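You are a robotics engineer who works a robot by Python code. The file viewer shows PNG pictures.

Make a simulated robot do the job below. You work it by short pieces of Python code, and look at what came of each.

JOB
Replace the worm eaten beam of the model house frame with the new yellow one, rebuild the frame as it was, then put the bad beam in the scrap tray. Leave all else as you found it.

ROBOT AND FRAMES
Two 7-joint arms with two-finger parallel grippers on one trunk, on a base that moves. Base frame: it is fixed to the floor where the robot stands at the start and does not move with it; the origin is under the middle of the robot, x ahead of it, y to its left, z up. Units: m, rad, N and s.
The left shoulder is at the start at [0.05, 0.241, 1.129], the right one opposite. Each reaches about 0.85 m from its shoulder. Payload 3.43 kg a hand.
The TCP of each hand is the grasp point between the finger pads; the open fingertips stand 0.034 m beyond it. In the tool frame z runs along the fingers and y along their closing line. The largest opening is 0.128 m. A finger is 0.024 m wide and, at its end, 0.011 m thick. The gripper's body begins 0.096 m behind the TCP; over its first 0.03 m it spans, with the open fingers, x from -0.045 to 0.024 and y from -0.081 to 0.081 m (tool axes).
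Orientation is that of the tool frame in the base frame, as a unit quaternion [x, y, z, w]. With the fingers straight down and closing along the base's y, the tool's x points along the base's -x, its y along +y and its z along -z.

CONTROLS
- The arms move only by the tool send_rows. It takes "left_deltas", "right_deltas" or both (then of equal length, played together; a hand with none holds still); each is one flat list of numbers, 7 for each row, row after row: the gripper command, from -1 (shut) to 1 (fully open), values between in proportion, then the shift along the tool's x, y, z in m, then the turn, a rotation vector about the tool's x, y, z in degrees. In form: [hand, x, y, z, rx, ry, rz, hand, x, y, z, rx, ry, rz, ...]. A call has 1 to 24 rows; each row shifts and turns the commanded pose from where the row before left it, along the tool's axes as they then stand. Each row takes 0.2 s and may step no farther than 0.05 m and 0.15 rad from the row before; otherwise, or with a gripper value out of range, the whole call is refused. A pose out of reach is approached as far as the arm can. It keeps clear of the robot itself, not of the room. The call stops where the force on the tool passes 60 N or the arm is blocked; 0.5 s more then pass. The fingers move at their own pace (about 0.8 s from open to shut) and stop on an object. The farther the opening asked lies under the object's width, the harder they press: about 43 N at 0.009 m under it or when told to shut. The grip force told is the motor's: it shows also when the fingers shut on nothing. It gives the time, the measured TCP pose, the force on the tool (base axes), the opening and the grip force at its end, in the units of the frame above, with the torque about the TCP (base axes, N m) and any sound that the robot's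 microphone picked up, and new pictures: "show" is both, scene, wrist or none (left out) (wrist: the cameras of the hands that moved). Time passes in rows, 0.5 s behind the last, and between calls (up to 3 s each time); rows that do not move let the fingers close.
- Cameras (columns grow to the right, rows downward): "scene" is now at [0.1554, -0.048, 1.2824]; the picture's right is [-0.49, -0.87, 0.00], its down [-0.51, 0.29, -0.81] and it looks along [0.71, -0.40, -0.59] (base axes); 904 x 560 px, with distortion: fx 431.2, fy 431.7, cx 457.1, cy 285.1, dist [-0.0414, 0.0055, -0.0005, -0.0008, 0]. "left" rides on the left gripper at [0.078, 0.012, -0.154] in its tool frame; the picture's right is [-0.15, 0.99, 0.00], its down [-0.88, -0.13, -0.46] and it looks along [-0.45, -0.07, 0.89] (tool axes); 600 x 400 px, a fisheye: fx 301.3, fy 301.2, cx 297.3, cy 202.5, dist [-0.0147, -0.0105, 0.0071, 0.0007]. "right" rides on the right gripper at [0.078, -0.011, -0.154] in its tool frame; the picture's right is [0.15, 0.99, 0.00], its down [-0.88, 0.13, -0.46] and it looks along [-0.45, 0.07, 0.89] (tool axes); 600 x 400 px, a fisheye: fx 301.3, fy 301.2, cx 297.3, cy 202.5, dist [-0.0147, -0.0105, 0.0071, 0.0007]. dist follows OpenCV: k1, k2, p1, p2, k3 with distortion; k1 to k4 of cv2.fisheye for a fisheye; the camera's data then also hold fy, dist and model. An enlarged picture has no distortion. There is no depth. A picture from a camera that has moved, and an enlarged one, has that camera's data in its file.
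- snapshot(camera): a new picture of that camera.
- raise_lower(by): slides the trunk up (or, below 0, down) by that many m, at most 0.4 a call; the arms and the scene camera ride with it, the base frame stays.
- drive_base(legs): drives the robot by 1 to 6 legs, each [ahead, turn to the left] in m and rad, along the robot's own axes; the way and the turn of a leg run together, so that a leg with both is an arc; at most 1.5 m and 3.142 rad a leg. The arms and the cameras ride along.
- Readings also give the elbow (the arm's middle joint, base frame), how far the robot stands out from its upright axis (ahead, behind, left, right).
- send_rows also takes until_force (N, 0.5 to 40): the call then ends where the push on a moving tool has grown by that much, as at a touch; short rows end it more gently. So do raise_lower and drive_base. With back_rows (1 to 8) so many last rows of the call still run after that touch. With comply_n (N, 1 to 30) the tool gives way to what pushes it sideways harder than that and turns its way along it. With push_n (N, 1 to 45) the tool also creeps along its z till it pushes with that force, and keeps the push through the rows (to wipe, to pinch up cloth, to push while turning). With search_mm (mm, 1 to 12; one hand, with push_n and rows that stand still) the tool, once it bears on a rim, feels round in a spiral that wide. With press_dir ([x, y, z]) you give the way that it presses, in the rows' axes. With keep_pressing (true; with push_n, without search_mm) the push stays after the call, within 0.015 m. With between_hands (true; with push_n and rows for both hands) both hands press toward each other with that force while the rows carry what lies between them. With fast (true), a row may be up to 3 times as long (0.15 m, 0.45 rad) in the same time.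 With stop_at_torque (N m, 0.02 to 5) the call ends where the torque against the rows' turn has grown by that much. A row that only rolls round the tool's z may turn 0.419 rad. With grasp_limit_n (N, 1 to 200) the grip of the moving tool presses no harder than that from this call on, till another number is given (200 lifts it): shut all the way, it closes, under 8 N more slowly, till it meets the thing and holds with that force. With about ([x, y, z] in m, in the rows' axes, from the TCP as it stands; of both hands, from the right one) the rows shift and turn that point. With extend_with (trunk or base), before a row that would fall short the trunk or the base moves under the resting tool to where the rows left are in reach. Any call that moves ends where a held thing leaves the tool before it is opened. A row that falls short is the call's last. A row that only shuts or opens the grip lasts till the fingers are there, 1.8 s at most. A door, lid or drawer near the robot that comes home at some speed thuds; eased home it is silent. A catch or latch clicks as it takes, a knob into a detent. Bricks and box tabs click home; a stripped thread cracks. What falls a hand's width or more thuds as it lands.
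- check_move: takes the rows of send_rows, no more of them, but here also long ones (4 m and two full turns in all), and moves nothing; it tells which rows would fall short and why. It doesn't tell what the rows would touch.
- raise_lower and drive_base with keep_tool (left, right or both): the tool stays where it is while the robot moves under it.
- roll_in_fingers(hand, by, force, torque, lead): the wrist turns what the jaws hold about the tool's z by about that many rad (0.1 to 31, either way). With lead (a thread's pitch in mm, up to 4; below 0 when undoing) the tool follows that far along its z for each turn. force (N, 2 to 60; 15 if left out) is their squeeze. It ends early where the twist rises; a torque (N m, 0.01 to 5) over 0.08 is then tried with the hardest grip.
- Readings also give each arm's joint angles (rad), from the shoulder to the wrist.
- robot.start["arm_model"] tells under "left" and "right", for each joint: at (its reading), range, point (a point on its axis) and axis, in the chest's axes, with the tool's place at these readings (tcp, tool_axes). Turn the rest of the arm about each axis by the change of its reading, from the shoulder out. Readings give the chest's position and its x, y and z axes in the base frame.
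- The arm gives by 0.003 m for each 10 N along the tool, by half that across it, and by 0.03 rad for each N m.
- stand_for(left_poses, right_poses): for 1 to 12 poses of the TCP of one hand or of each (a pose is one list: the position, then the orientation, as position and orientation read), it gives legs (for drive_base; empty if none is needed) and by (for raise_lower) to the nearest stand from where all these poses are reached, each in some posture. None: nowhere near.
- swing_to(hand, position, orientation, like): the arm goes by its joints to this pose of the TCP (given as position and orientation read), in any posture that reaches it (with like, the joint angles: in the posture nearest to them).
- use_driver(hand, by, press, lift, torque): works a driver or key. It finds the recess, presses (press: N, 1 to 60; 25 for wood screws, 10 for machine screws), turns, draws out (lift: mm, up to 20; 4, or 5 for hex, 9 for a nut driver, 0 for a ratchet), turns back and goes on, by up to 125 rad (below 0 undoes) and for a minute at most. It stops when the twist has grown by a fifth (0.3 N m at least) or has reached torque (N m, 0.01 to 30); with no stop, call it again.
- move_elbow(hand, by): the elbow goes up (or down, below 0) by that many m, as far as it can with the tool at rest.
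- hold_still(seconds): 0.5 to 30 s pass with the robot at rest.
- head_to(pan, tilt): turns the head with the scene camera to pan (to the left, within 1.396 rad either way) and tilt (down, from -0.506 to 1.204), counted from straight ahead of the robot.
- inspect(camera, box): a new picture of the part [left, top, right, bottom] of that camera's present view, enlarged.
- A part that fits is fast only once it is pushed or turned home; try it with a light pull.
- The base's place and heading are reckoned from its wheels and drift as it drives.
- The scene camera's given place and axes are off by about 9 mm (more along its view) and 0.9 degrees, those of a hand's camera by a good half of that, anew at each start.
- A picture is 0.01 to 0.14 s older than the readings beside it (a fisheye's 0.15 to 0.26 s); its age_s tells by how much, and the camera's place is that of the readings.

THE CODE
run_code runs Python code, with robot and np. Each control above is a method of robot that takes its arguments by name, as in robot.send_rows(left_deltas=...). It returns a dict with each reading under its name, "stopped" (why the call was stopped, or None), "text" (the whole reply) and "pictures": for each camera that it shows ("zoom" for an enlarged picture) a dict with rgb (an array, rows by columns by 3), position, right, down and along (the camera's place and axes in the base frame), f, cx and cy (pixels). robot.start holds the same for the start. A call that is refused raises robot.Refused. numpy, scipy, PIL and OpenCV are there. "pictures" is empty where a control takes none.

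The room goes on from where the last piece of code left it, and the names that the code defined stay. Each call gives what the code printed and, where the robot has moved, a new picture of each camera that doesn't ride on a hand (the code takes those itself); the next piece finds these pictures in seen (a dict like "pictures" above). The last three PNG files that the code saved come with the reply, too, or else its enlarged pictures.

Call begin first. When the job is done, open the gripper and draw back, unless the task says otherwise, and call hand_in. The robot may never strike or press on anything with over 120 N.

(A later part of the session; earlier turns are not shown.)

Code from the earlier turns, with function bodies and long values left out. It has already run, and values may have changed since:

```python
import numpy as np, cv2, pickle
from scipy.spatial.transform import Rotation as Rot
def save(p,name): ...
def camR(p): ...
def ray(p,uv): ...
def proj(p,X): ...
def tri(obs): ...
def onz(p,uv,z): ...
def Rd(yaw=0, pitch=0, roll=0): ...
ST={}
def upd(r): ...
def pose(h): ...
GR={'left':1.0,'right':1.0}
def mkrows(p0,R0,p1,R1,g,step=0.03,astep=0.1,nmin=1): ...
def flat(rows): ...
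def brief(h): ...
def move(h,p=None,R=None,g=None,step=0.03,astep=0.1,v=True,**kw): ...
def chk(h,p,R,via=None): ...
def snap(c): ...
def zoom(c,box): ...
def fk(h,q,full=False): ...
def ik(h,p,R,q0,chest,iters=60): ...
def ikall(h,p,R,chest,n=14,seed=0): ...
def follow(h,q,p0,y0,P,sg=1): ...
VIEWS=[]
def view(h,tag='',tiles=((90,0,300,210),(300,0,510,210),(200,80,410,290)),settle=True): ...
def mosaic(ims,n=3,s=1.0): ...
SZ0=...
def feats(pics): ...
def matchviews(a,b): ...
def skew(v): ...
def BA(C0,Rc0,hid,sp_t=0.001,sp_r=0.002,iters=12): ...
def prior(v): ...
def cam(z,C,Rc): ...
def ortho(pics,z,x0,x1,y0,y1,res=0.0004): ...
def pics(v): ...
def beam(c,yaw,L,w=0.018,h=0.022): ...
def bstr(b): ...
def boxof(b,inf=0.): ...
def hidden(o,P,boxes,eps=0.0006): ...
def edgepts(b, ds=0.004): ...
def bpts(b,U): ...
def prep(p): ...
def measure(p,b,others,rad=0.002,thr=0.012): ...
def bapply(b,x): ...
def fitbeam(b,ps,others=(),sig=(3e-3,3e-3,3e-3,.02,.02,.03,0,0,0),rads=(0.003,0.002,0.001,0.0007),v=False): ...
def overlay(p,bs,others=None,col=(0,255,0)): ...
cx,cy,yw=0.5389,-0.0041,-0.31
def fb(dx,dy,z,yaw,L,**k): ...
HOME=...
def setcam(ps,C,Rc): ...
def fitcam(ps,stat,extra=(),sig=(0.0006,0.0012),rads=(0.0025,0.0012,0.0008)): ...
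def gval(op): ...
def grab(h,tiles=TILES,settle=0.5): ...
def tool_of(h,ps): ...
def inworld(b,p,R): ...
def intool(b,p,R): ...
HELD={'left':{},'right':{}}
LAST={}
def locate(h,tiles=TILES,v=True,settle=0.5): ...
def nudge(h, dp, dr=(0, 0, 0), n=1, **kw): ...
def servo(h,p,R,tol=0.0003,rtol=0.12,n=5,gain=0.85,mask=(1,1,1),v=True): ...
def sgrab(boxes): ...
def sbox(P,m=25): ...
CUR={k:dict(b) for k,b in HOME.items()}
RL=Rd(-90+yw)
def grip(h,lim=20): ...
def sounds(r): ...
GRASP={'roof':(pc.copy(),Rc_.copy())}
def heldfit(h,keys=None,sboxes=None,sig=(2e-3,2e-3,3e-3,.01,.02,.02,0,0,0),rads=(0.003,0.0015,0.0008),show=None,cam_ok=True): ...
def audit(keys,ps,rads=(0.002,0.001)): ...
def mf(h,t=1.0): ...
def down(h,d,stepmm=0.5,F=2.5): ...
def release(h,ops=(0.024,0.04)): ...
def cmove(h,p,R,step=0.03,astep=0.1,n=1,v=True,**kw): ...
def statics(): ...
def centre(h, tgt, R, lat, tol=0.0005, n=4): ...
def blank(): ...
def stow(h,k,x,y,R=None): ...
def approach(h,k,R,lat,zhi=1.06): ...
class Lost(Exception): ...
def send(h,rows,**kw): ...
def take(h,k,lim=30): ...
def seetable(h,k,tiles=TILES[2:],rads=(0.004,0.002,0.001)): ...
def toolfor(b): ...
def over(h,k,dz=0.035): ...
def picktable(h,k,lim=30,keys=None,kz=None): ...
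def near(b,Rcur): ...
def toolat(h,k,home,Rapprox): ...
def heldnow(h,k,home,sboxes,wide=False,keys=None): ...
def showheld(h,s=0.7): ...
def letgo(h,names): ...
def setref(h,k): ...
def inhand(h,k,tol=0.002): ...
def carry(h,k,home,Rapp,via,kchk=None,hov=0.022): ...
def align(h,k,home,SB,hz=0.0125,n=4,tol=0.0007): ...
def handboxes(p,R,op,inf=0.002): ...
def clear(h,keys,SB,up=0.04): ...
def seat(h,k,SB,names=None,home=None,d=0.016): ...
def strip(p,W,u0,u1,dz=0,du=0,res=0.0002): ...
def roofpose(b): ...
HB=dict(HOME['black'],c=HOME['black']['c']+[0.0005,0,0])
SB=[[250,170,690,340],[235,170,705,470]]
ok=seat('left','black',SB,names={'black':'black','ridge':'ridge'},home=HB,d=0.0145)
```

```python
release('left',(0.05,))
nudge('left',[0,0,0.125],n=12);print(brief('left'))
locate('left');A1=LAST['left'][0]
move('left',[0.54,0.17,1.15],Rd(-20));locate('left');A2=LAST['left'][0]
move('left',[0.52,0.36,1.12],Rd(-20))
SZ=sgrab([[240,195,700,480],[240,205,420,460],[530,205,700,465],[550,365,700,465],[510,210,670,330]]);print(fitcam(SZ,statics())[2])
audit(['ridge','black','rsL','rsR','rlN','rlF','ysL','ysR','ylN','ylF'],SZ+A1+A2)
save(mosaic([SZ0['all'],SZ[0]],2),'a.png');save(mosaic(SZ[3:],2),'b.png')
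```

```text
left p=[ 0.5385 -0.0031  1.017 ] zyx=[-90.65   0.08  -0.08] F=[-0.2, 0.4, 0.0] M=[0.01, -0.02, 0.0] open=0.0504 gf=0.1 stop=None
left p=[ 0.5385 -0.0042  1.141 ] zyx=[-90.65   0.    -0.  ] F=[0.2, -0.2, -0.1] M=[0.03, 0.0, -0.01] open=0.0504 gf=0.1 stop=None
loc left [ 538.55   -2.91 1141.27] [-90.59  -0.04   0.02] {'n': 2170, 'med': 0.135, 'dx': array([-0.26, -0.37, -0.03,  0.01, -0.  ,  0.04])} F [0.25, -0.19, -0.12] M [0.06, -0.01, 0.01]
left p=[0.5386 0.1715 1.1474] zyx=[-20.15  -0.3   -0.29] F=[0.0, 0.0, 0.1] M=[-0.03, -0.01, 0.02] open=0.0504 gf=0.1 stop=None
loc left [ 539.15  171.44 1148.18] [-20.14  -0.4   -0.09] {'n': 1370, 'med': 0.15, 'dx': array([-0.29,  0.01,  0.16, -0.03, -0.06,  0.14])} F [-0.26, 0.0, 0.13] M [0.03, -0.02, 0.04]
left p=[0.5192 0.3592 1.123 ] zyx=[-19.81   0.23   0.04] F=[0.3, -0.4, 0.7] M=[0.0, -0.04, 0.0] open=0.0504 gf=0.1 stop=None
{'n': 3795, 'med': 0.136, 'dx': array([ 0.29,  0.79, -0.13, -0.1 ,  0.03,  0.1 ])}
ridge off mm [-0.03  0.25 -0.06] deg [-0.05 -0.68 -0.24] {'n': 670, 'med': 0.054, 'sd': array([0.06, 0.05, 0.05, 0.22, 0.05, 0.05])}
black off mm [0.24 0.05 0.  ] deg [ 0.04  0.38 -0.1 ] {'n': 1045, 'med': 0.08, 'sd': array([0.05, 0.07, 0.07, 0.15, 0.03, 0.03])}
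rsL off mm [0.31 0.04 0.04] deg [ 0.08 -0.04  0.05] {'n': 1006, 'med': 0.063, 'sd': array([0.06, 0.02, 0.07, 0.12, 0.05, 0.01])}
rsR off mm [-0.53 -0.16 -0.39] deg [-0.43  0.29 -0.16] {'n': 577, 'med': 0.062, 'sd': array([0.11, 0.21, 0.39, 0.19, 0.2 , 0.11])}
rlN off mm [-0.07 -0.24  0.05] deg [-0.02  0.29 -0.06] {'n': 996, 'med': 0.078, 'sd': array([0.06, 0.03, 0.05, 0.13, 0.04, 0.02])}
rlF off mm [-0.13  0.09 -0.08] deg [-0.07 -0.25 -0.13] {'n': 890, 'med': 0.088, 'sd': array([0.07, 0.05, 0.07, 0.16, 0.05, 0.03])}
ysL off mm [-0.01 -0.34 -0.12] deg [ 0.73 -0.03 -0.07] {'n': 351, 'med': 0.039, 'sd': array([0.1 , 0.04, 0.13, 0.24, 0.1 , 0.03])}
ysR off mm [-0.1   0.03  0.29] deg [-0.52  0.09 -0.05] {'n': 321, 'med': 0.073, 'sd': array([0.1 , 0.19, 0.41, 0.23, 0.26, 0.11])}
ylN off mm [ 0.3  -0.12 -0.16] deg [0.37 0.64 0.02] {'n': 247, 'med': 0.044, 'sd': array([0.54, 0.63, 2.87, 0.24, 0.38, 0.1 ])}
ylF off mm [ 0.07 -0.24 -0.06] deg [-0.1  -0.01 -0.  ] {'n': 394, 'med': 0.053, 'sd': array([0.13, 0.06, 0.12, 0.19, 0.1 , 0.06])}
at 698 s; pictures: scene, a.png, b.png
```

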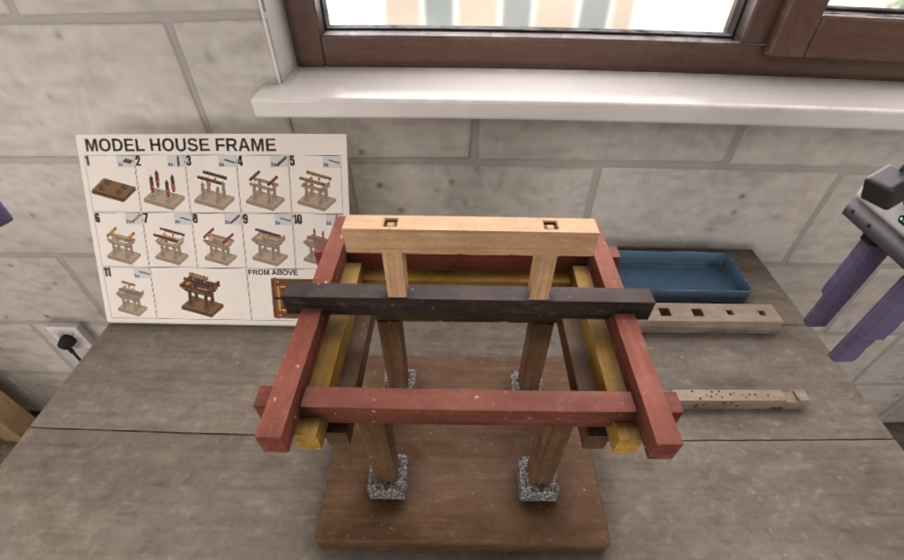

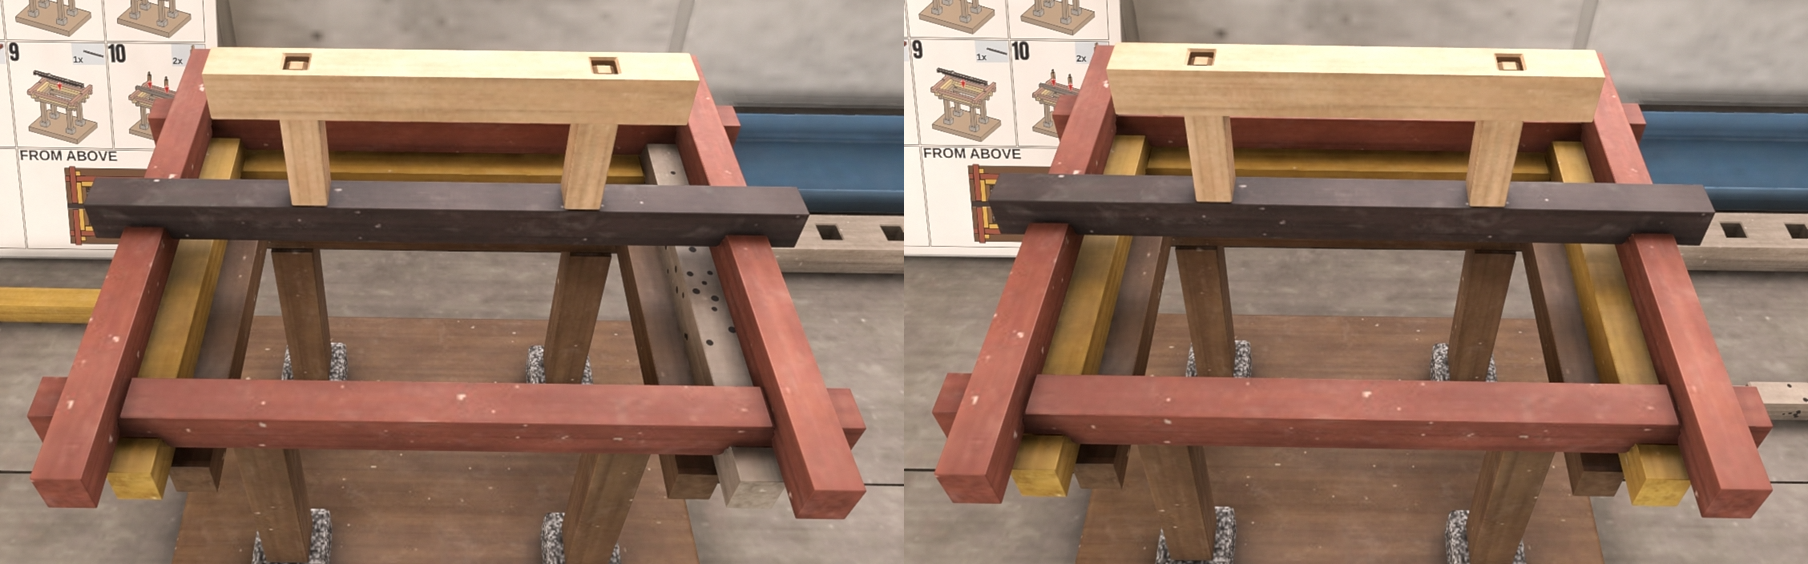

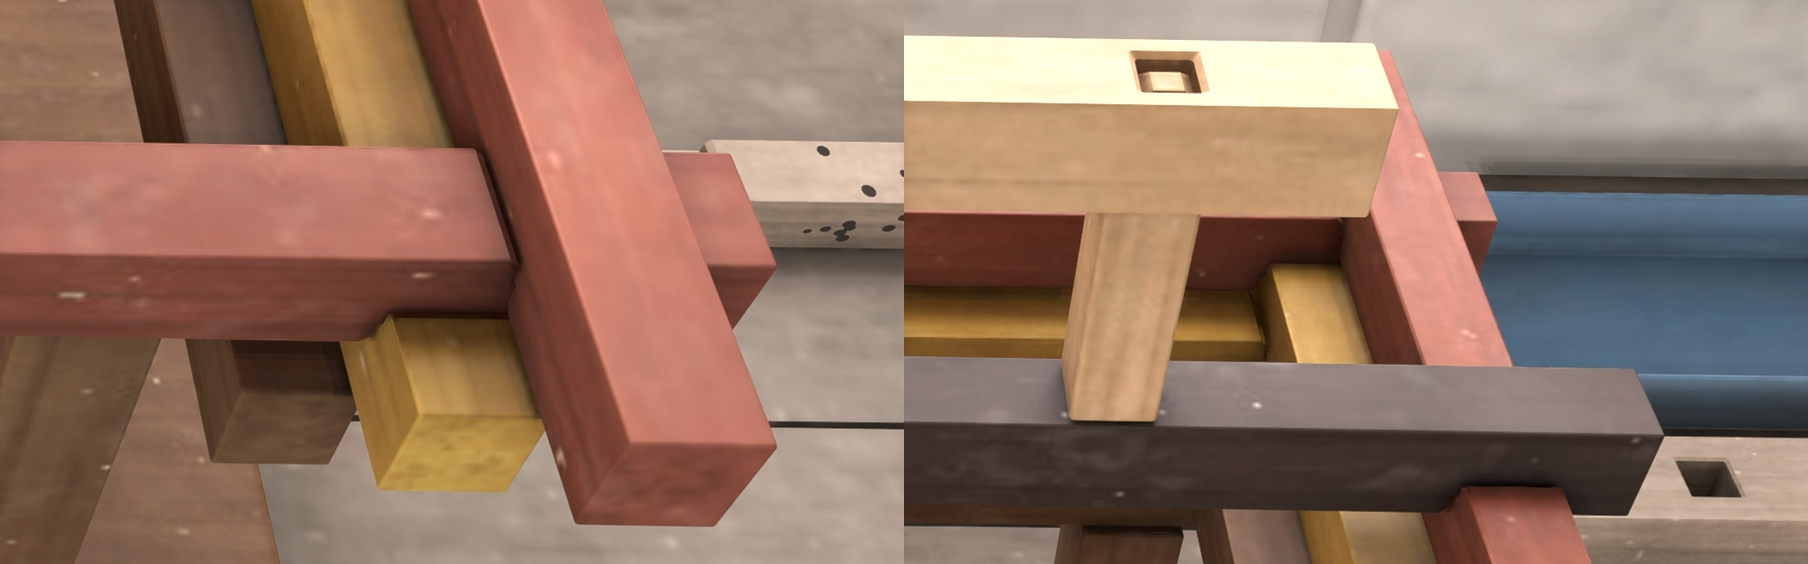

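```python
zs=sgrab([[600,235,790,345]])[0]
move('right',[0.62,-0.36,0.95],Rd(-10,-20))
ps,pt,Rt=grab('right',[(130,20,470,260)]);zr=ps[0]
save(mosaic([zs,zr],2),'a.png')
ch=np.array(ST['chest position']);q=np.array(ST['right_joint angles'])
def Rtilt(th): return Rot.from_euler('y',-th,degrees=True).as_matrix()@RL
for dx,dz in((0,0),(0,-0.06),(0.04,-0.06)):
    for th in(20,25,30,35):
        qq,e,m,el=ik('right',[0.852,-0.355,0.762],Rtilt(th),[1.34,0.57,-1.58,0.96,-1.65,1.34,-1.18],ch+[dx,0,dz]);print(dx,dz,th,np.round(qq,2),'err %.4f marg %.2f'%(e,m),np.round(el,2))
```

```text
right p=[ 0.6204 -0.3606  0.9499] zyx=[-10.28 -19.59  -3.53] F=[-0.6, -0.2, -0.1] M=[0.02, 0.0, -0.02] open=0.0392 gf=0.0 stop=None
0 0 20 [ 1.31  0.39 -1.59  0.43 -1.57  0.96 -1.51] err 0.0543 marg 0.40 [ 0.43 -0.34  1.05]
0 0 25 [ 1.3   0.39 -1.59  0.43 -1.57  0.86 -1.52] err 0.0372 marg 0.40 [ 0.43 -0.34  1.05]
0 0 30 [ 1.28  0.31 -1.48  0.26 -1.6   0.78 -1.64] err 0.0098 marg 0.23 [ 0.44 -0.32  1.04]
0 0 35 [ 1.25  0.4  -1.48  0.43 -1.68  0.68 -1.52] err 0.0000 marg 0.39 [ 0.43 -0.34  1.04]
0 -0.06 20 [ 1.41  0.39 -1.57  0.43 -1.59  1.07 -1.52] err 0.0384 marg 0.40 [ 0.44 -0.34  1.02]
0 -0.06 25 [ 1.4   0.37 -1.53  0.38 -1.61  0.98 -1.56] err 0.0158 marg 0.34 [ 0.44 -0.33  1.02]
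0 -0.06 30 [ 1.38  0.39 -1.48  0.42 -1.67  0.89 -1.54] err 0.0000 marg 0.38 [ 0.44 -0.34  1.02]
0 -0.06 35 [ 1.35  0.52 -1.52  0.66 -1.76  0.79 -1.37] err 0.0000 marg 0.62 [ 0.42 -0.38  1.01]
0.04 -0.06 20 [ 1.41  0.45 -1.51  0.52 -1.67  1.09 -1.48] err 0.0000 marg 0.49 [ 0.47 -0.36  1.02]
0.04 -0.06 25 [ 1.39  0.56 -1.52  0.75 -1.73  1.   -1.35] err 0.0000 marg 0.71 [ 0.46 -0.39  1.02]
0.04 -0.06 30 [ 1.37  0.65 -1.53  0.9  -1.81  0.9  -1.24] err 0.0000 marg 0.87 [ 0.44 -0.41  1.02]
0.04 -0.06 35 [ 1.34  0.71 -1.54  1.02 -1.91  0.81 -1.13] err 0.0000 marg 0.95 [ 0.43 -0.43  1.01]
at 702 s; pictures: scene, a.png
```

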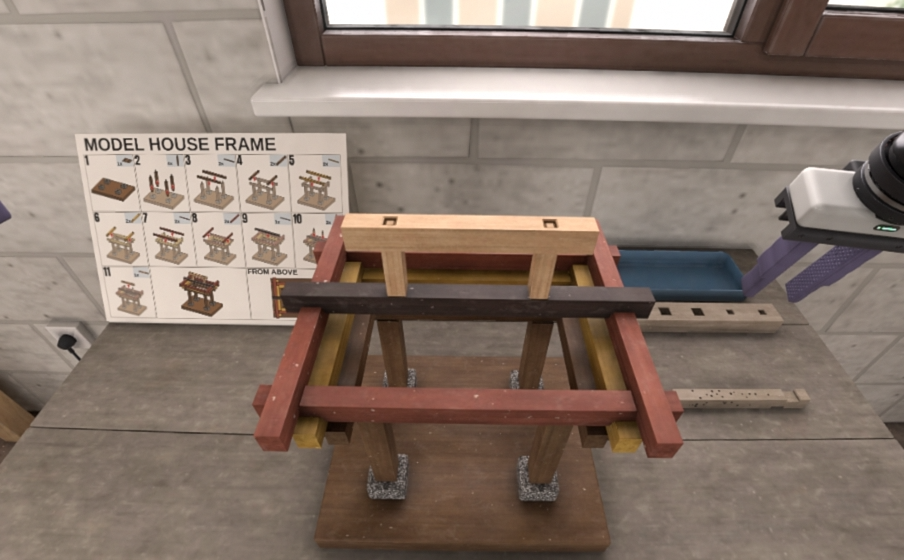

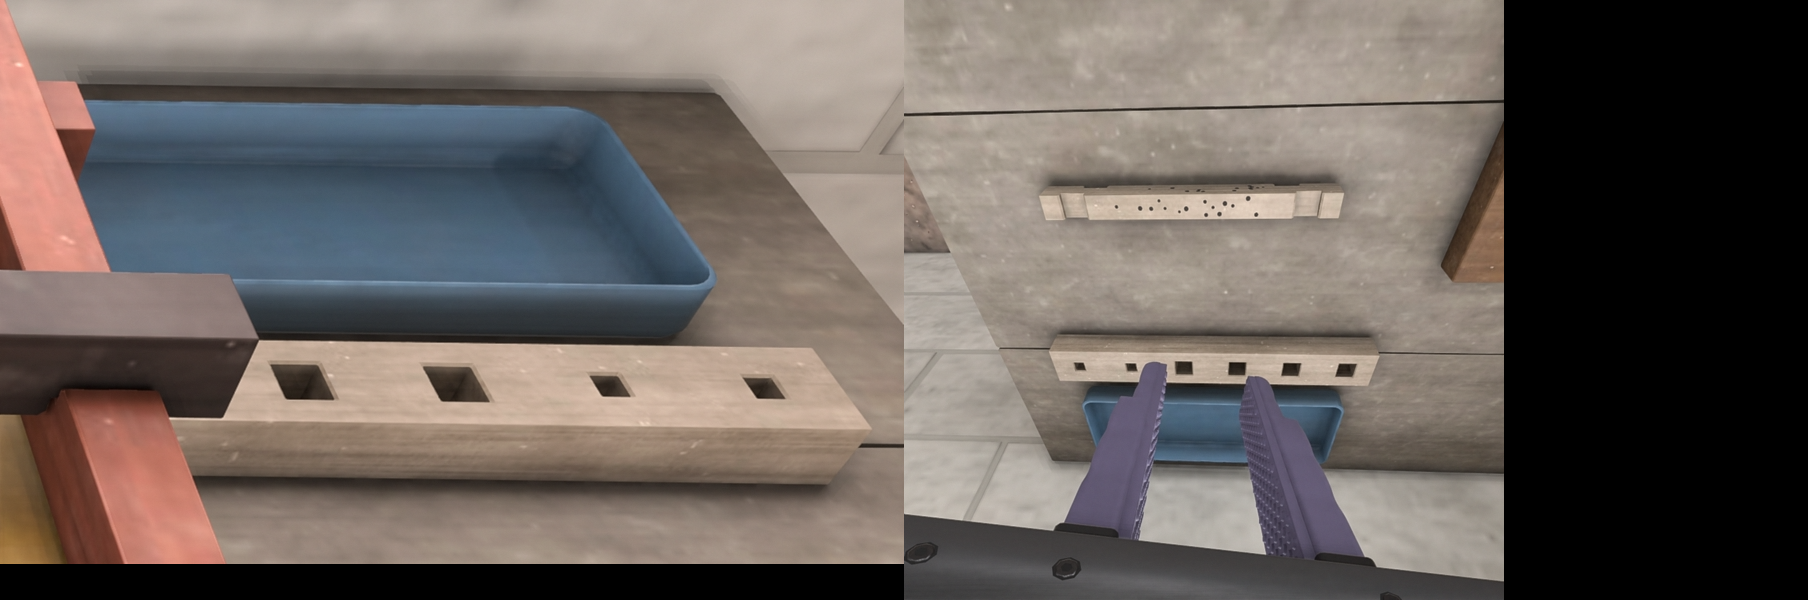

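```python
for z in(0.74,0.745,0.75,0.755,0.76):
    print(z,'near',onz(zs,(450,284),z)[0].round(4),onz(zr,(300,404),z)[0].round(4),'far',onz(zs,(400,104),z)[0].round(4),onz(zr,(300,461),z)[0].round(4),'right',onz(zs,(660,198),z)[1].round(4),onz(zr,(188,425),z)[1].round(4),'left',onz(zr,(432,430),z)[1].round(4))
print('rack',tri([(zs,(871,428)),(zr,(145,351))]),tri([(zs,(812,349)),(zr,(157,385))]))
# chest: screen corner seen in two earlier views
v6,v8=VIEWS[6],VIEWS[8]
save(mosaic([v6['raw'],v8['raw'],VIEWS[18]['raw']],3),'a.png')
```

```text
0.74 near 0.8163 0.8189 far 0.9262 0.9289 right -0.5234 -0.515 left -0.2129
0.745 near 0.811 0.8139 far 0.92 0.9222 right -0.5183 -0.5125 left -0.215
0.75 near 0.8058 0.809 far 0.9137 0.9155 right -0.5132 -0.51 left -0.2172
0.755 near 0.8006 0.804 far 0.9074 0.9089 right -0.5081 -0.5075 left -0.2193
0.76 near 0.7953 0.799 far 0.9011 0.9022 right -0.503 -0.505 left -0.2215
rack (array([ 0.7359, -0.5291,  0.7498]), [0.0005, 0.0005]) (array([ 0.775 , -0.5271,  0.7535]), [0.0036, 0.0036])
at 702 s; pictures: a.png
```

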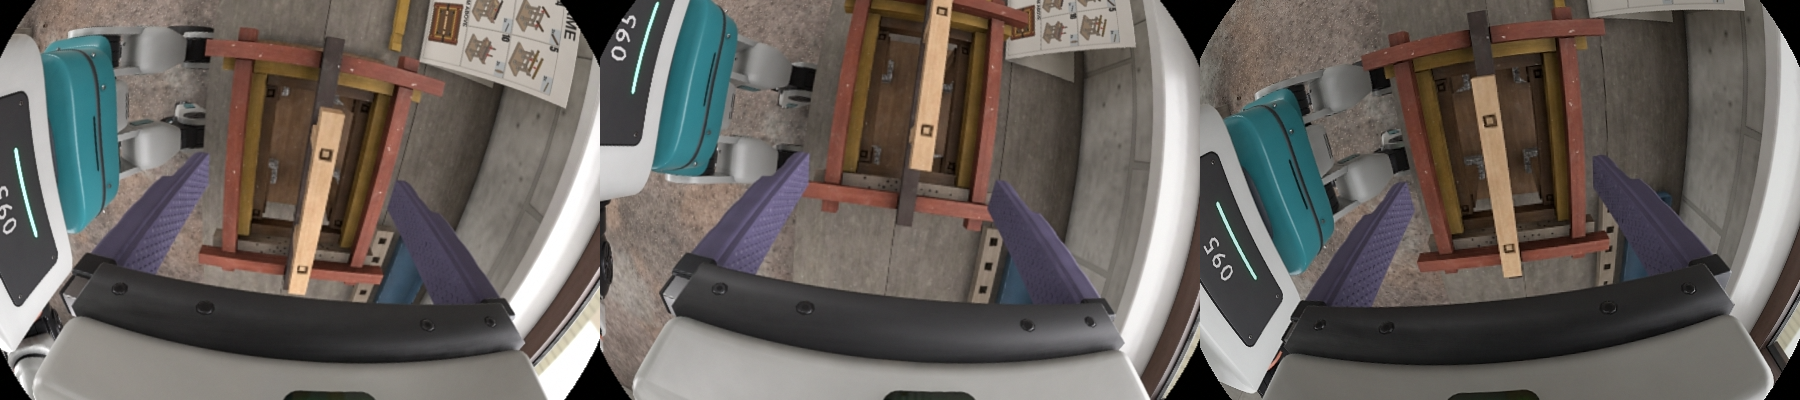

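```python
print('screen led lower end',tri([(v6['raw'],(36,237)),(v8['raw'],(32,92)),(VIEWS[18]['raw'],(50,277))]))
print('belly slit',tri([(v6['raw'],(99,177)),(v8['raw'],(98,138)),(VIEWS[18]['raw'],(102,213))]))
print('belly light R',tri([(v6['raw'],(111,178)),(v8['raw'],(106,132)),(VIEWS[18]['raw'],(117,216))]))
print('belly light L',tri([(v6['raw'],(79,47)),(v8['raw'],(115,18)),(VIEWS[18]['raw'],(67,106))]))
print('knee R',tri([(v6['raw'],(203,140)),(v8['raw'],(200,160))]))
for z in(1.05,1.1,1.15): print(onz(v6['raw'],(55,185),z))
```

```text
screen led lower end (array([ 0.2534, -0.0488,  1.1168]), [0.0028, 0.0032, 0.0059])
belly slit (array([ 0.1891, -0.0798,  0.8957]), [0.0079, 0.0101, 0.0178])
belly light R (array([ 0.2274, -0.075 ,  0.9135]), [0.0083, 0.0019, 0.0077])
belly light L (array([0.1694, 0.1352, 0.8934]), [0.0078, 0.0065, 0.0048])
knee R (array([ 0.2877, -0.1138,  0.5315]), [0.0012, 0.0012])
[ 0.2403 -0.0212  1.05  ]
[0.2935 0.0076 1.1   ]
[0.3467 0.0364 1.15  ]
at 702 s; pictures: none, as the robot has not moved
```

```python
move('right',[0.55,-0.40,0.92],RL)
r=upd(robot.drive_base(legs=[[0.045,0.0]]));print(r['stopped'],ST['robot x, y, heading'],sounds(r))
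upd(robot.head_to(pan=-0.2,tilt=0.85)); upd(robot.hold_still(seconds=1))
SZ=sgrab([sbox(np.concatenate([bpts(x,edgepts(x)[0]) for x in statics()]),10)]);C0=np.array(SZ[0]['position']);R0_=camR(SZ[0])
print(fitcam(SZ,[CUR[k] for k in('ridge','black','rsL','rsR','rlN','rlF')],sig=(0.005,0.01),rads=(0.008,0.005,0.003,0.0015))[2])
C1,R1_,info=fitcam(SZ,statics(),sig=(0.003,0.005));print(info)
dRw=R0_@R1_.T
def tonew(P): return C0+dRw@(np.array(P)-C1)
for n,P in dict(frame=[cx,cy,0.99],bad=CUR['bad']['c'],tray=[0.855,-0.364,0.755]).items(): print(n,(tonew(P)-P)*1e3)
save(overlay(SZ[0],statics()),'a.png')
```

```text
right p=[ 0.55   -0.3996  0.9194] zyx=[-90.49  -0.32  -0.  ] F=[1.0, 0.6, 0.1] M=[0.02, 0.0, -0.01] open=0.0392 gf=0.0 stop=None
None [0.1433, 0.0009, 0.003] []
{'n': 1066, 'med': 0.156, 'dx': array([ 0.58,  0.48,  0.27, -0.09,  0.06,  0.1 ])}
{'n': 1532, 'med': 0.152, 'dx': array([-0.11, -0.04, -0.07,  0.02, -0.02, -0.02])}
frame [-0.2724 -0.454  -0.022 ]
bad [-0.6426 -0.2381 -0.443 ]
tray [-0.6292 -0.6222 -0.2439]
at 708 s; pictures: scene, a.png
```

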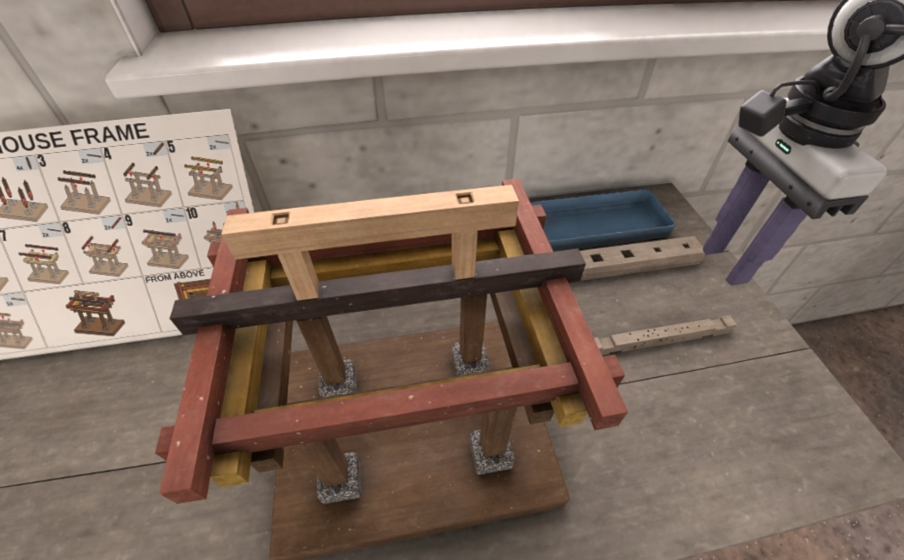

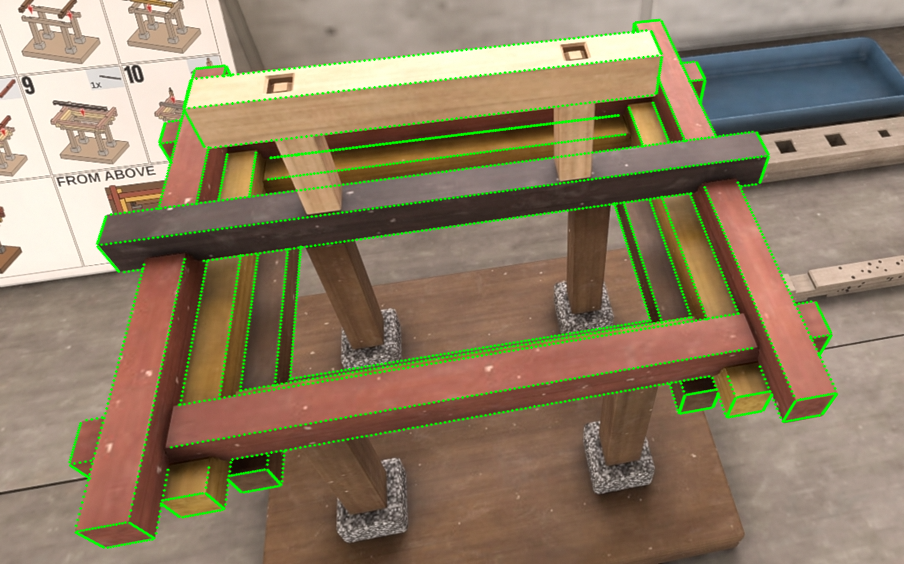

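```python
upd(robot.head_to(pan=-0.55,tilt=0.75))
b,pt,Rt=over('right','bad')
tgt,R=toolfor(b);tgt[2]=0.759
nudge('right',tgt-pt,np.degrees(Rot.from_matrix(R@Rt.T).as_rotvec())*0.6,n=7,until_force=4);print(brief('right'));assert not ST['stopped']
for i in range(3):
    b,pt,Rt=seetable('right','bad',rads=(0.003,0.001));tgt,R=toolfor(b);tgt[2]=0.759;dp=tgt-pt;print('  err',dp*1e3)
    if (abs(dp[0])<0.0012 and abs(dp[1])<0.003 and abs(dp[2])<0.0012) or i==2: break
    nudge('right',dp*0.8,n=2)
send('right',[[gval(0.022),0,0,0,0,0,0]],grasp_limit_n=200)
GR['right']=gval(0.0115);send('right',[[GR['right'],0,0,0,0,0,0]]*2);print(mf('right'),brief('right'))
b,pt,Rt=seetable('right','bad',rads=(0.002,0.001));HELD['right']={'bad':intool(b,pt,Rt)};setref('right','bad');print(bstr(HELD['right']['bad']))
nudge('right',[0,0,0.012],n=5);print(mf('right'),brief('right'))
nudge('right',[0,0,0.03],n=6);inhand('right','bad')
th=23
print(chk('right',[0.849,-0.364,0.758],Rtilt(th),via=[([0.66,-0.364,0.822],Rtilt(th)),([0.84,-0.364,0.822],Rtilt(th))]))
blank()
```

```text
right p=[ 0.6029 -0.3806  0.7909] zyx=[-90.4    0.08  -0.08] F=[-0.9, 0.6, -0.2] M=[0.01, 0.02, 0.02] open=0.0392 gf=0.1 stop=None
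  see bad c=[ 603.7 -380.7  740.6] yaw=-90.31 pitch=0.50 roll=0.10 L=229.6 w=17.8 h=21.6 {'n': 67, 'med': 0.009, 'sd': array([0.19, 0.11, 0.7 , 0.11, 0.11, 0.08])}
right p=[ 0.6033 -0.3822  0.7591] zyx=[-90.32   0.08  -0.08] F=[0.7, 1.0, -1.3] M=[-0.01, -0.02, 0.0] open=0.0392 gf=0.0 stop=None
  see bad c=[ 603.4 -381.1  740.6] yaw=-90.32 pitch=0.50 roll=0.10 L=229.6 w=17.8 h=21.6 {'n': 64, 'med': 0.011, 'sd': array([0.21, 0.12, 0.7 , 0.11, 0.11, 0.08])}
  err [-1.0239  1.6785 -0.1715]
[-0.18 -0.24 -0.06] right p=[ 0.6061 -0.3848  0.7596] zyx=[-90.24   0.08   0.08] F=[-0.3, 0.0, 0.1] M=[-0.02, -0.02, -0.03] open=0.0173 gf=25.0 stop=None
  see bad c=[ 605.5 -381.4  740.6] yaw=-90.21 pitch=0.50 roll=0.11 L=229.6 w=17.8 h=21.6 {'n': 56, 'med': 0.012, 'sd': array([0.21, 0.12, 0.7 , 0.11, 0.11, 0.09])}
c=[ 1.8  0.5 18.6] yaw=179.96 pitch=-0.41 roll=-179.73 L=229.6 w=17.8 h=21.6
[-0.25  0.02 -0.43] right p=[ 0.604  -0.3815  0.7701] zyx=[-90.24   0.24   0.08] F=[-0.7, -0.4, -0.3] M=[0.0, 0.0, 0.01] open=0.0173 gf=24.6 stop=None
  in-hand slip mm 0.0 corr 1.00 (at 0: 1.00) Fz -0.69 op 0.0173 gf 25.2
every row is in reach
at 722 s; pictures: scene, z.png
```

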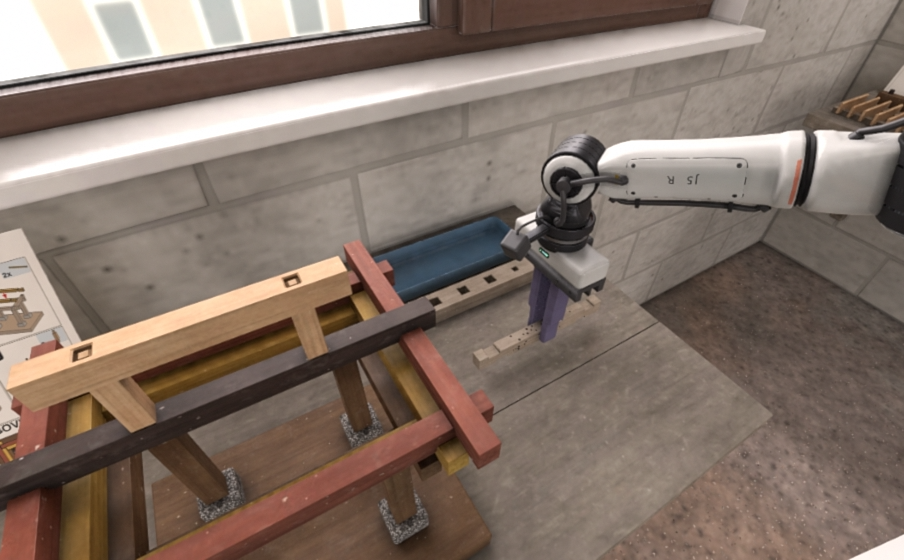

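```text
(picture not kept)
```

```python
RTr=Rtilt(th)
move('right',[0.66,-0.364,0.822],RTr,step=0.015,astep=0.06);inhand('right','bad')
move('right',[0.843,-0.364,0.822],RTr,step=0.015);inhand('right','bad')
ps,pt,Rt=grab('right',[(150,0,470,290)]);bw=inworld(HELD['right']['bad'],pt,Rt);print(bstr(bw))
tray=beam([0.8555,-0.364,0.755],89.7,0.29,0.106,0.036)
zs=sgrab([[370,170,580,330]])[0]
save(mosaic([overlay(ps[0],[bw,tray],others=[bw]),overlay(zs,[bw,tray],others=[bw])],2),'a.png')
```

```text
right p=[ 0.6579 -0.3629  0.823 ] zyx=[-90.52 -23.16  -0.11] F=[-0.3, -0.3, -0.6] M=[0.0, 0.02, 0.02] open=0.0173 gf=25.0 stop=None
  in-hand slip mm 0.0 corr 0.99 (at 0: 0.99) Fz -0.39 op 0.0173 gf 25.1
right p=[ 0.8454 -0.3649  0.8219] zyx=[-90.5  -23.08  -0.02] F=[0.6, 0.5, -0.4] M=[-0.03, 0.06, -0.01] open=0.0173 gf=24.7 stop=None
  in-hand slip mm 0.0 corr 0.99 (at 0: 0.99) Fz -0.52 op 0.0173 gf 24.8
c=[ 853.1 -363.   805. ] yaw=-90.30 pitch=0.50 roll=23.48 L=229.6 w=17.8 h=21.6
at 729 s; pictures: scene, a.png
```

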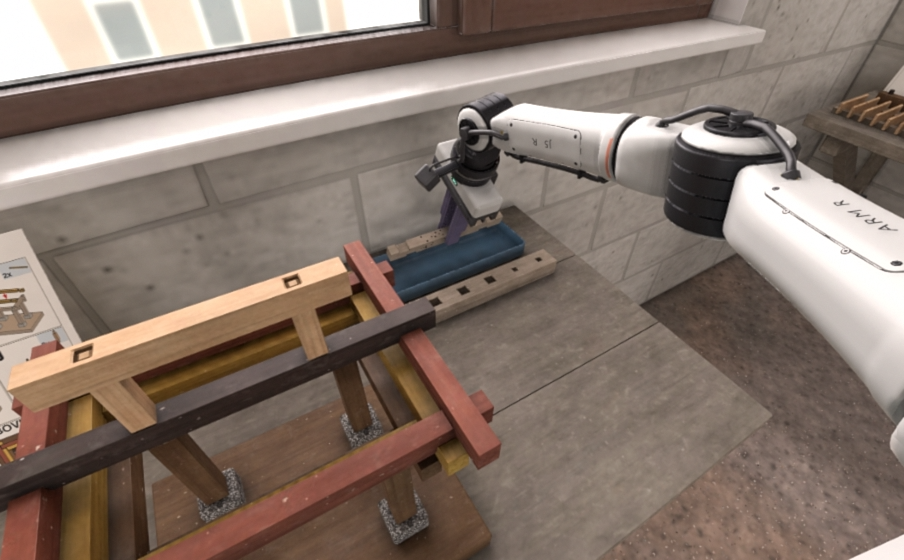

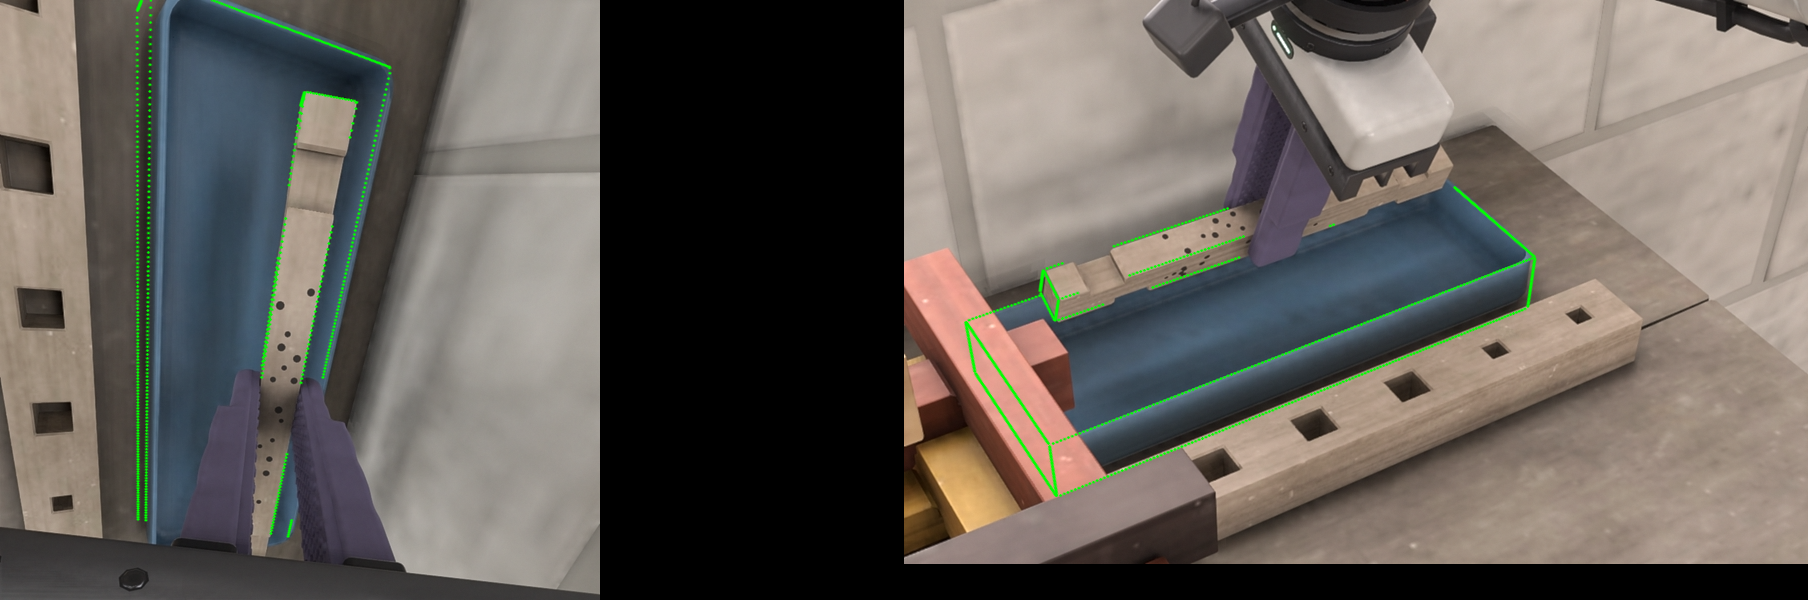

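```python
move('right',[0.850,-0.364,0.772],RTr,step=0.006,until_force=3);assert not ST['stopped']
r=down('right',0.014,stepmm=0.6,F=2.0)
print(mf('right'),brief('right'))
ps,pt,Rt=grab('right',[(150,0,470,290)]);bw=inworld(HELD['right']['bad'],pt,Rt);print(bstr(bw),'lowest',bpts(bw,edgepts(bw)[0])[:,2].min())
zs=sgrab([[370,170,580,330]])[0]
save(mosaic([ps[0],zs],2),'a.png')
```

```text
right p=[ 0.8484 -0.3658  0.7724] zyx=[-90.19 -22.92  -0.12] F=[-0.6, -0.1, -0.4] M=[0.0, 0.02, -0.03] open=0.0173 gf=25.1 stop=None
STOPPED stopped in row 19 (right hand): the force on the tool changed by as much as was asked; the commanded pose now lies on the row's line, as far along as the tool got
right p=[ 0.8497 -0.3646  0.7628] zyx=[-90.14 -22.84   0.14] F=[0.2, 0.7, -0.9] M=[0.07, 0.01, 0.01] open=0.0173 gf=25.4 stop=stopped in row 19 (right hand): the force on the tool changed by as much as was asked; the commanded pose now lies on the row's line, as far along as the tool got []
[0.07 0.11 0.18] right p=[ 0.8497 -0.3648  0.7628] zyx=[-90.14 -22.84   0.14] F=[-1.3, -0.4, -0.7] M=[0.12, 0.0, -0.02] open=0.0173 gf=25.4 stop=None
c=[ 858.1 -362.3  746.3] yaw=-89.94 pitch=0.44 roll=23.21 L=229.6 w=17.8 h=21.6 lowest 0.7220507683318356
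at 737 s; pictures: scene, a.png
```

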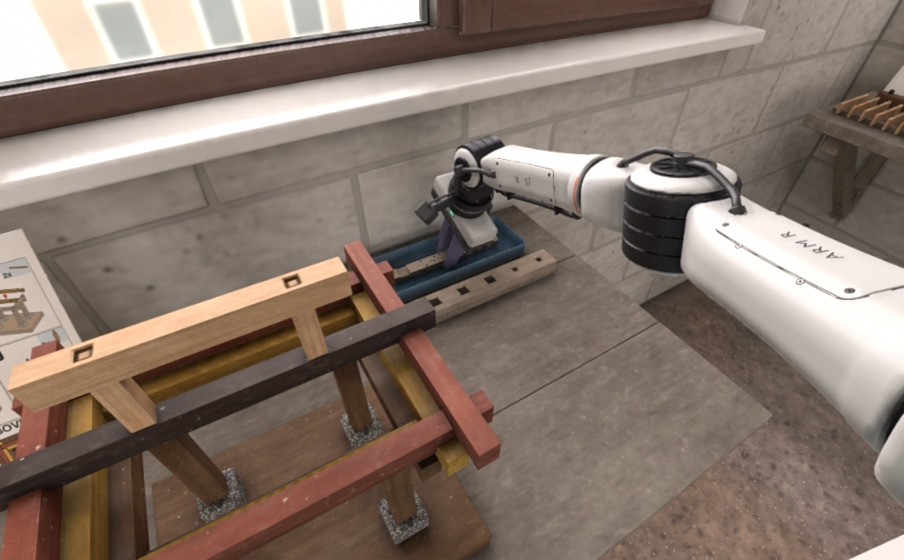

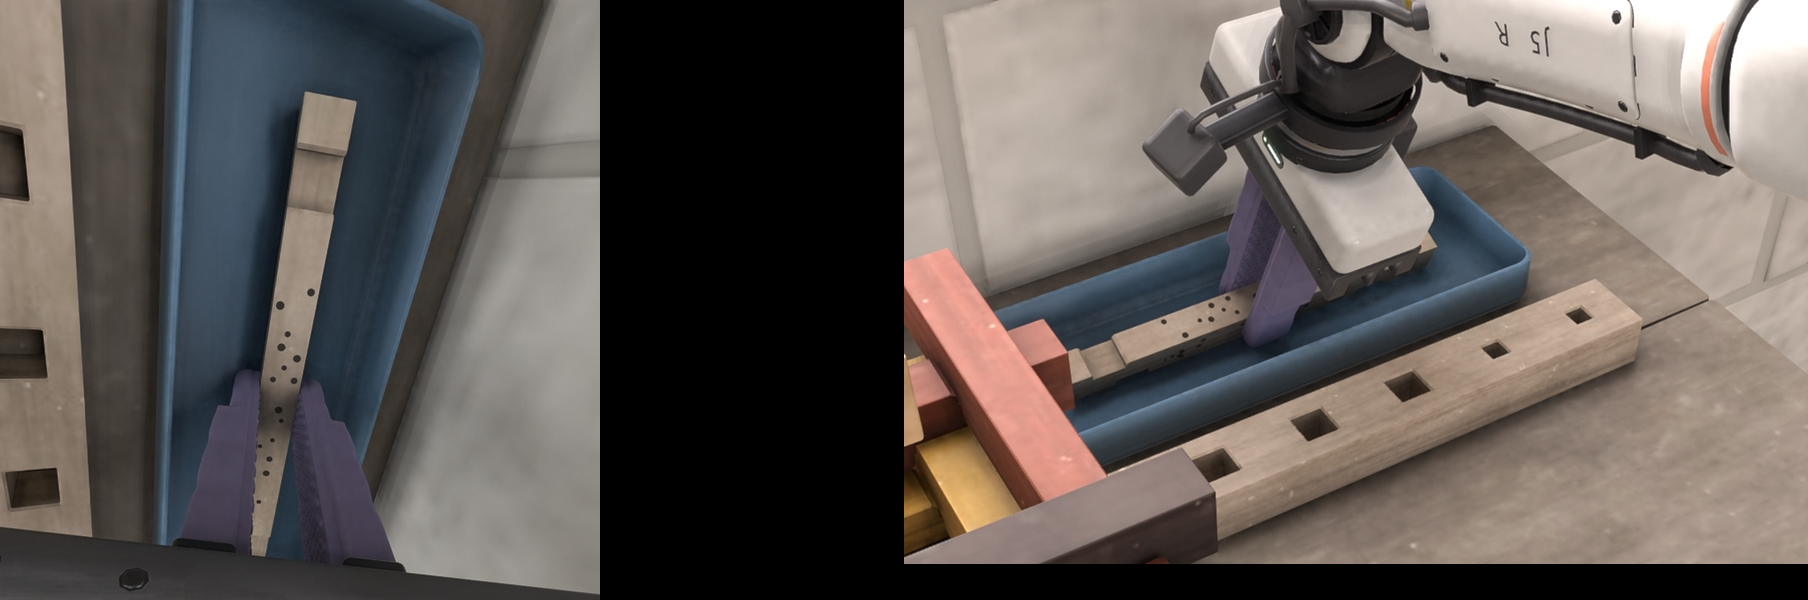

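```python
HELD['right']={}
GR['right']=gval(0.023);send('right',[[GR['right'],0,0,0,0,0,0]]*2);print(brief('right'))
GR['right']=gval(0.032);send('right',[[GR['right'],0,0,-0.002,0,0,0]]*3);print(mf('right'),brief('right'))
send('right',[[GR['right'],0,0,-0.004,0,0,0]]*5+[[GR['right'],0,0,-0.012,0,0,0]]*6);print(brief('right'))
move('right',[0.74,-0.37,0.90],Rtilt(15),g=gval(0.05))
move('right',[0.68,-0.37,0.93],Rd(-10,-20),g=1.0)
ps,pt,Rt=grab('right',[(150,50,450,280)])
save(ps[0],'a.png')
```

```text
right p=[ 0.8498 -0.3649  0.7632] zyx=[-90.19 -22.76  -0.12] F=[0.4, -1.1, 3.2] M=[0.0, 0.0, 0.0] open=0.0235 gf=0.0 stop=None
[ 0.13 -0.19  0.01] right p=[ 0.8479 -0.3629  0.7716] zyx=[-90.36 -22.76  -0.16] F=[0.0, 0.8, -0.1] M=[0.0, -0.03, -0.01] open=0.0326 gf=0.1 stop=None
right p=[ 0.812  -0.3657  0.8544] zyx=[-90.38 -22.84  -0.24] F=[-0.2, 0.2, 0.5] M=[0.01, -0.02, -0.03] open=0.0326 gf=0.0 stop=None
right p=[ 0.7404 -0.3712  0.9001] zyx=[-90.25 -15.45  -0.03] F=[-0.6, 0.3, 0.1] M=[-0.01, 0.01, 0.02] open=0.0504 gf=0.0 stop=None
right p=[ 0.6797 -0.3667  0.9298] zyx=[-10.49 -19.11  -3.52] F=[0.4, -1.2, 0.1] M=[0.0, 0.02, -0.03] open=0.1275 gf=0.2 stop=None
at 752 s; pictures: scene, a.png
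```

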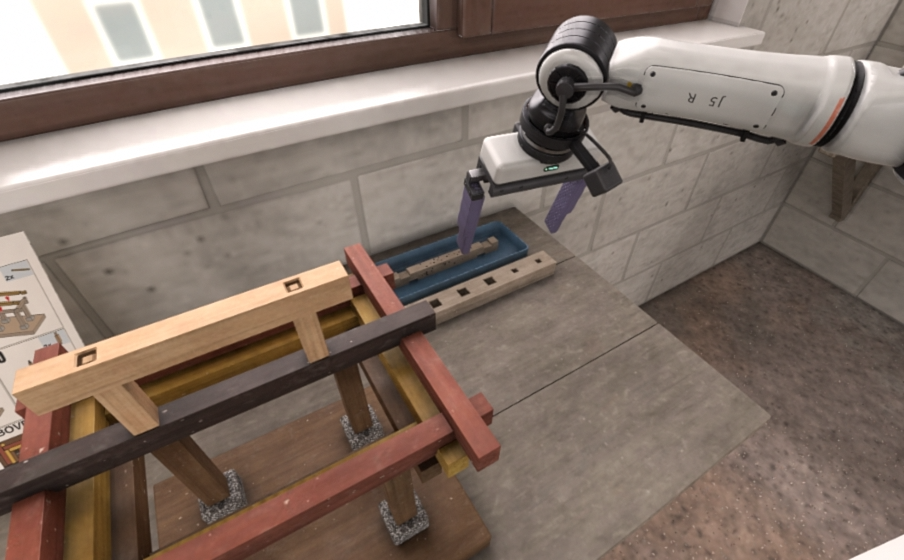

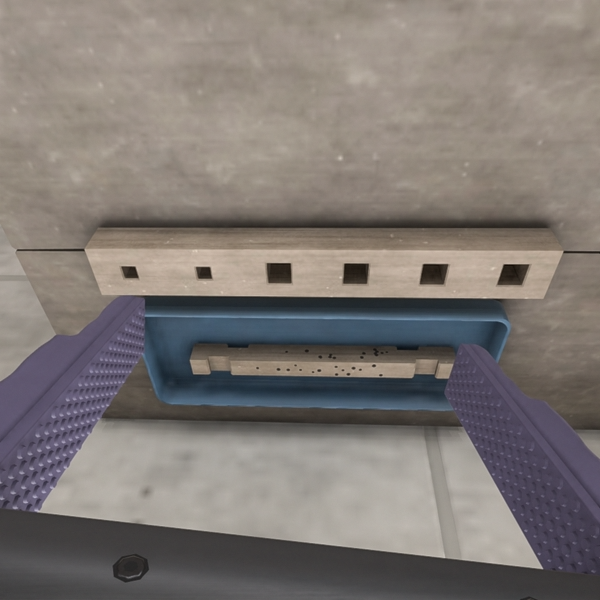

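```python
move('right',[0.60,-0.37,1.03],Rd(-10,-10))
ps,pt,Rt=grab('right',[(170,100,450,280)])
a=ortho(pics(VIEWS[0]),0.751,0.70,0.96,-0.58,-0.15,0.0005);b_=ortho(ps,0.751,0.70,0.96,-0.58,-0.15,0.0005)
save(mosaic([a,b_],2),'a.png')
move('right',[0.52,-0.38,1.08],Rd(-10))
move('left',[0.52,0.38,1.10],Rd(0),g=1.0)
upd(robot.head_to(pan=0,tilt=0.85));upd(robot.hold_still(seconds=2))
SZ=sgrab([sbox(np.concatenate([bpts(x,edgepts(x)[0]) for x in statics()]),10)]);print(fitcam(SZ,statics(),sig=(0.002,0.003))[2])
audit(['ridge','black','rsL','rsR','rlN','ysR'],SZ)
save(SZ[0],'b.png')
```

```text
right p=[ 0.6014 -0.3743  1.0297] zyx=[ -9.93 -10.12  -1.57] F=[-0.3, 0.1, 0.0] M=[0.02, 0.03, -0.03] open=0.1275 gf=0.1 stop=None
right p=[ 0.5189 -0.3788  1.0811] zyx=[-9.87  0.09  0.24] F=[0.5, 0.1, 0.5] M=[-0.02, 0.0, -0.01] open=0.1275 gf=0.0 stop=None
left p=[0.5201 0.3828 1.1   ] zyx=[ 0.11 -0.23  0.  ] F=[0.1, 0.0, 0.6] M=[0.02, 0.01, 0.03] open=0.128 gf=0.0 stop=None
{'n': 1533, 'med': 0.146, 'dx': array([ 0.7 ,  0.15,  0.23, -0.08,  0.04,  0.07])}
ridge off mm [-0.04  0.13 -0.06] deg [ 0.14 -0.47  0.06] {'n': 176, 'med': 0.08, 'sd': array([0.52, 0.25, 0.2 , 0.39, 0.58, 0.73])}
black off mm [ 0.38 -0.01 -0.15] deg [ 0.02 -0.08 -0.1 ] {'n': 252, 'med': 0.05, 'sd': array([0.87, 0.16, 0.18, 0.29, 0.47, 0.42])}
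rsL off mm [ 0.61  0.39 -0.73] deg [ 0.4  -0.07  0.03] {'n': 177, 'med': 0.049, 'sd': array([0.43, 0.39, 0.81, 0.33, 0.23, 0.11])}
rsR off mm [-0.47  0.05  0.02] deg [-0.46  0.04 -0.02] {'n': 166, 'med': 0.044, 'sd': array([0.41, 0.42, 0.77, 0.33, 0.22, 0.12])}
rlN off mm [-0.04 -0.01 -0.04] deg [-0.18 -0.12 -0.12] {'n': 214, 'med': 0.051, 'sd': array([1.07, 0.11, 0.21, 0.27, 0.64, 0.3 ])}
ysR off mm [ 0.   -0.1  -0.18] deg [-0.32  0.47 -0.12] {'n': 87, 'med': 0.054, 'sd': array([0.83, 1.  , 2.41, 0.42, 0.56, 0.23])}
at 760 s; pictures: scene, a.png, b.png
```

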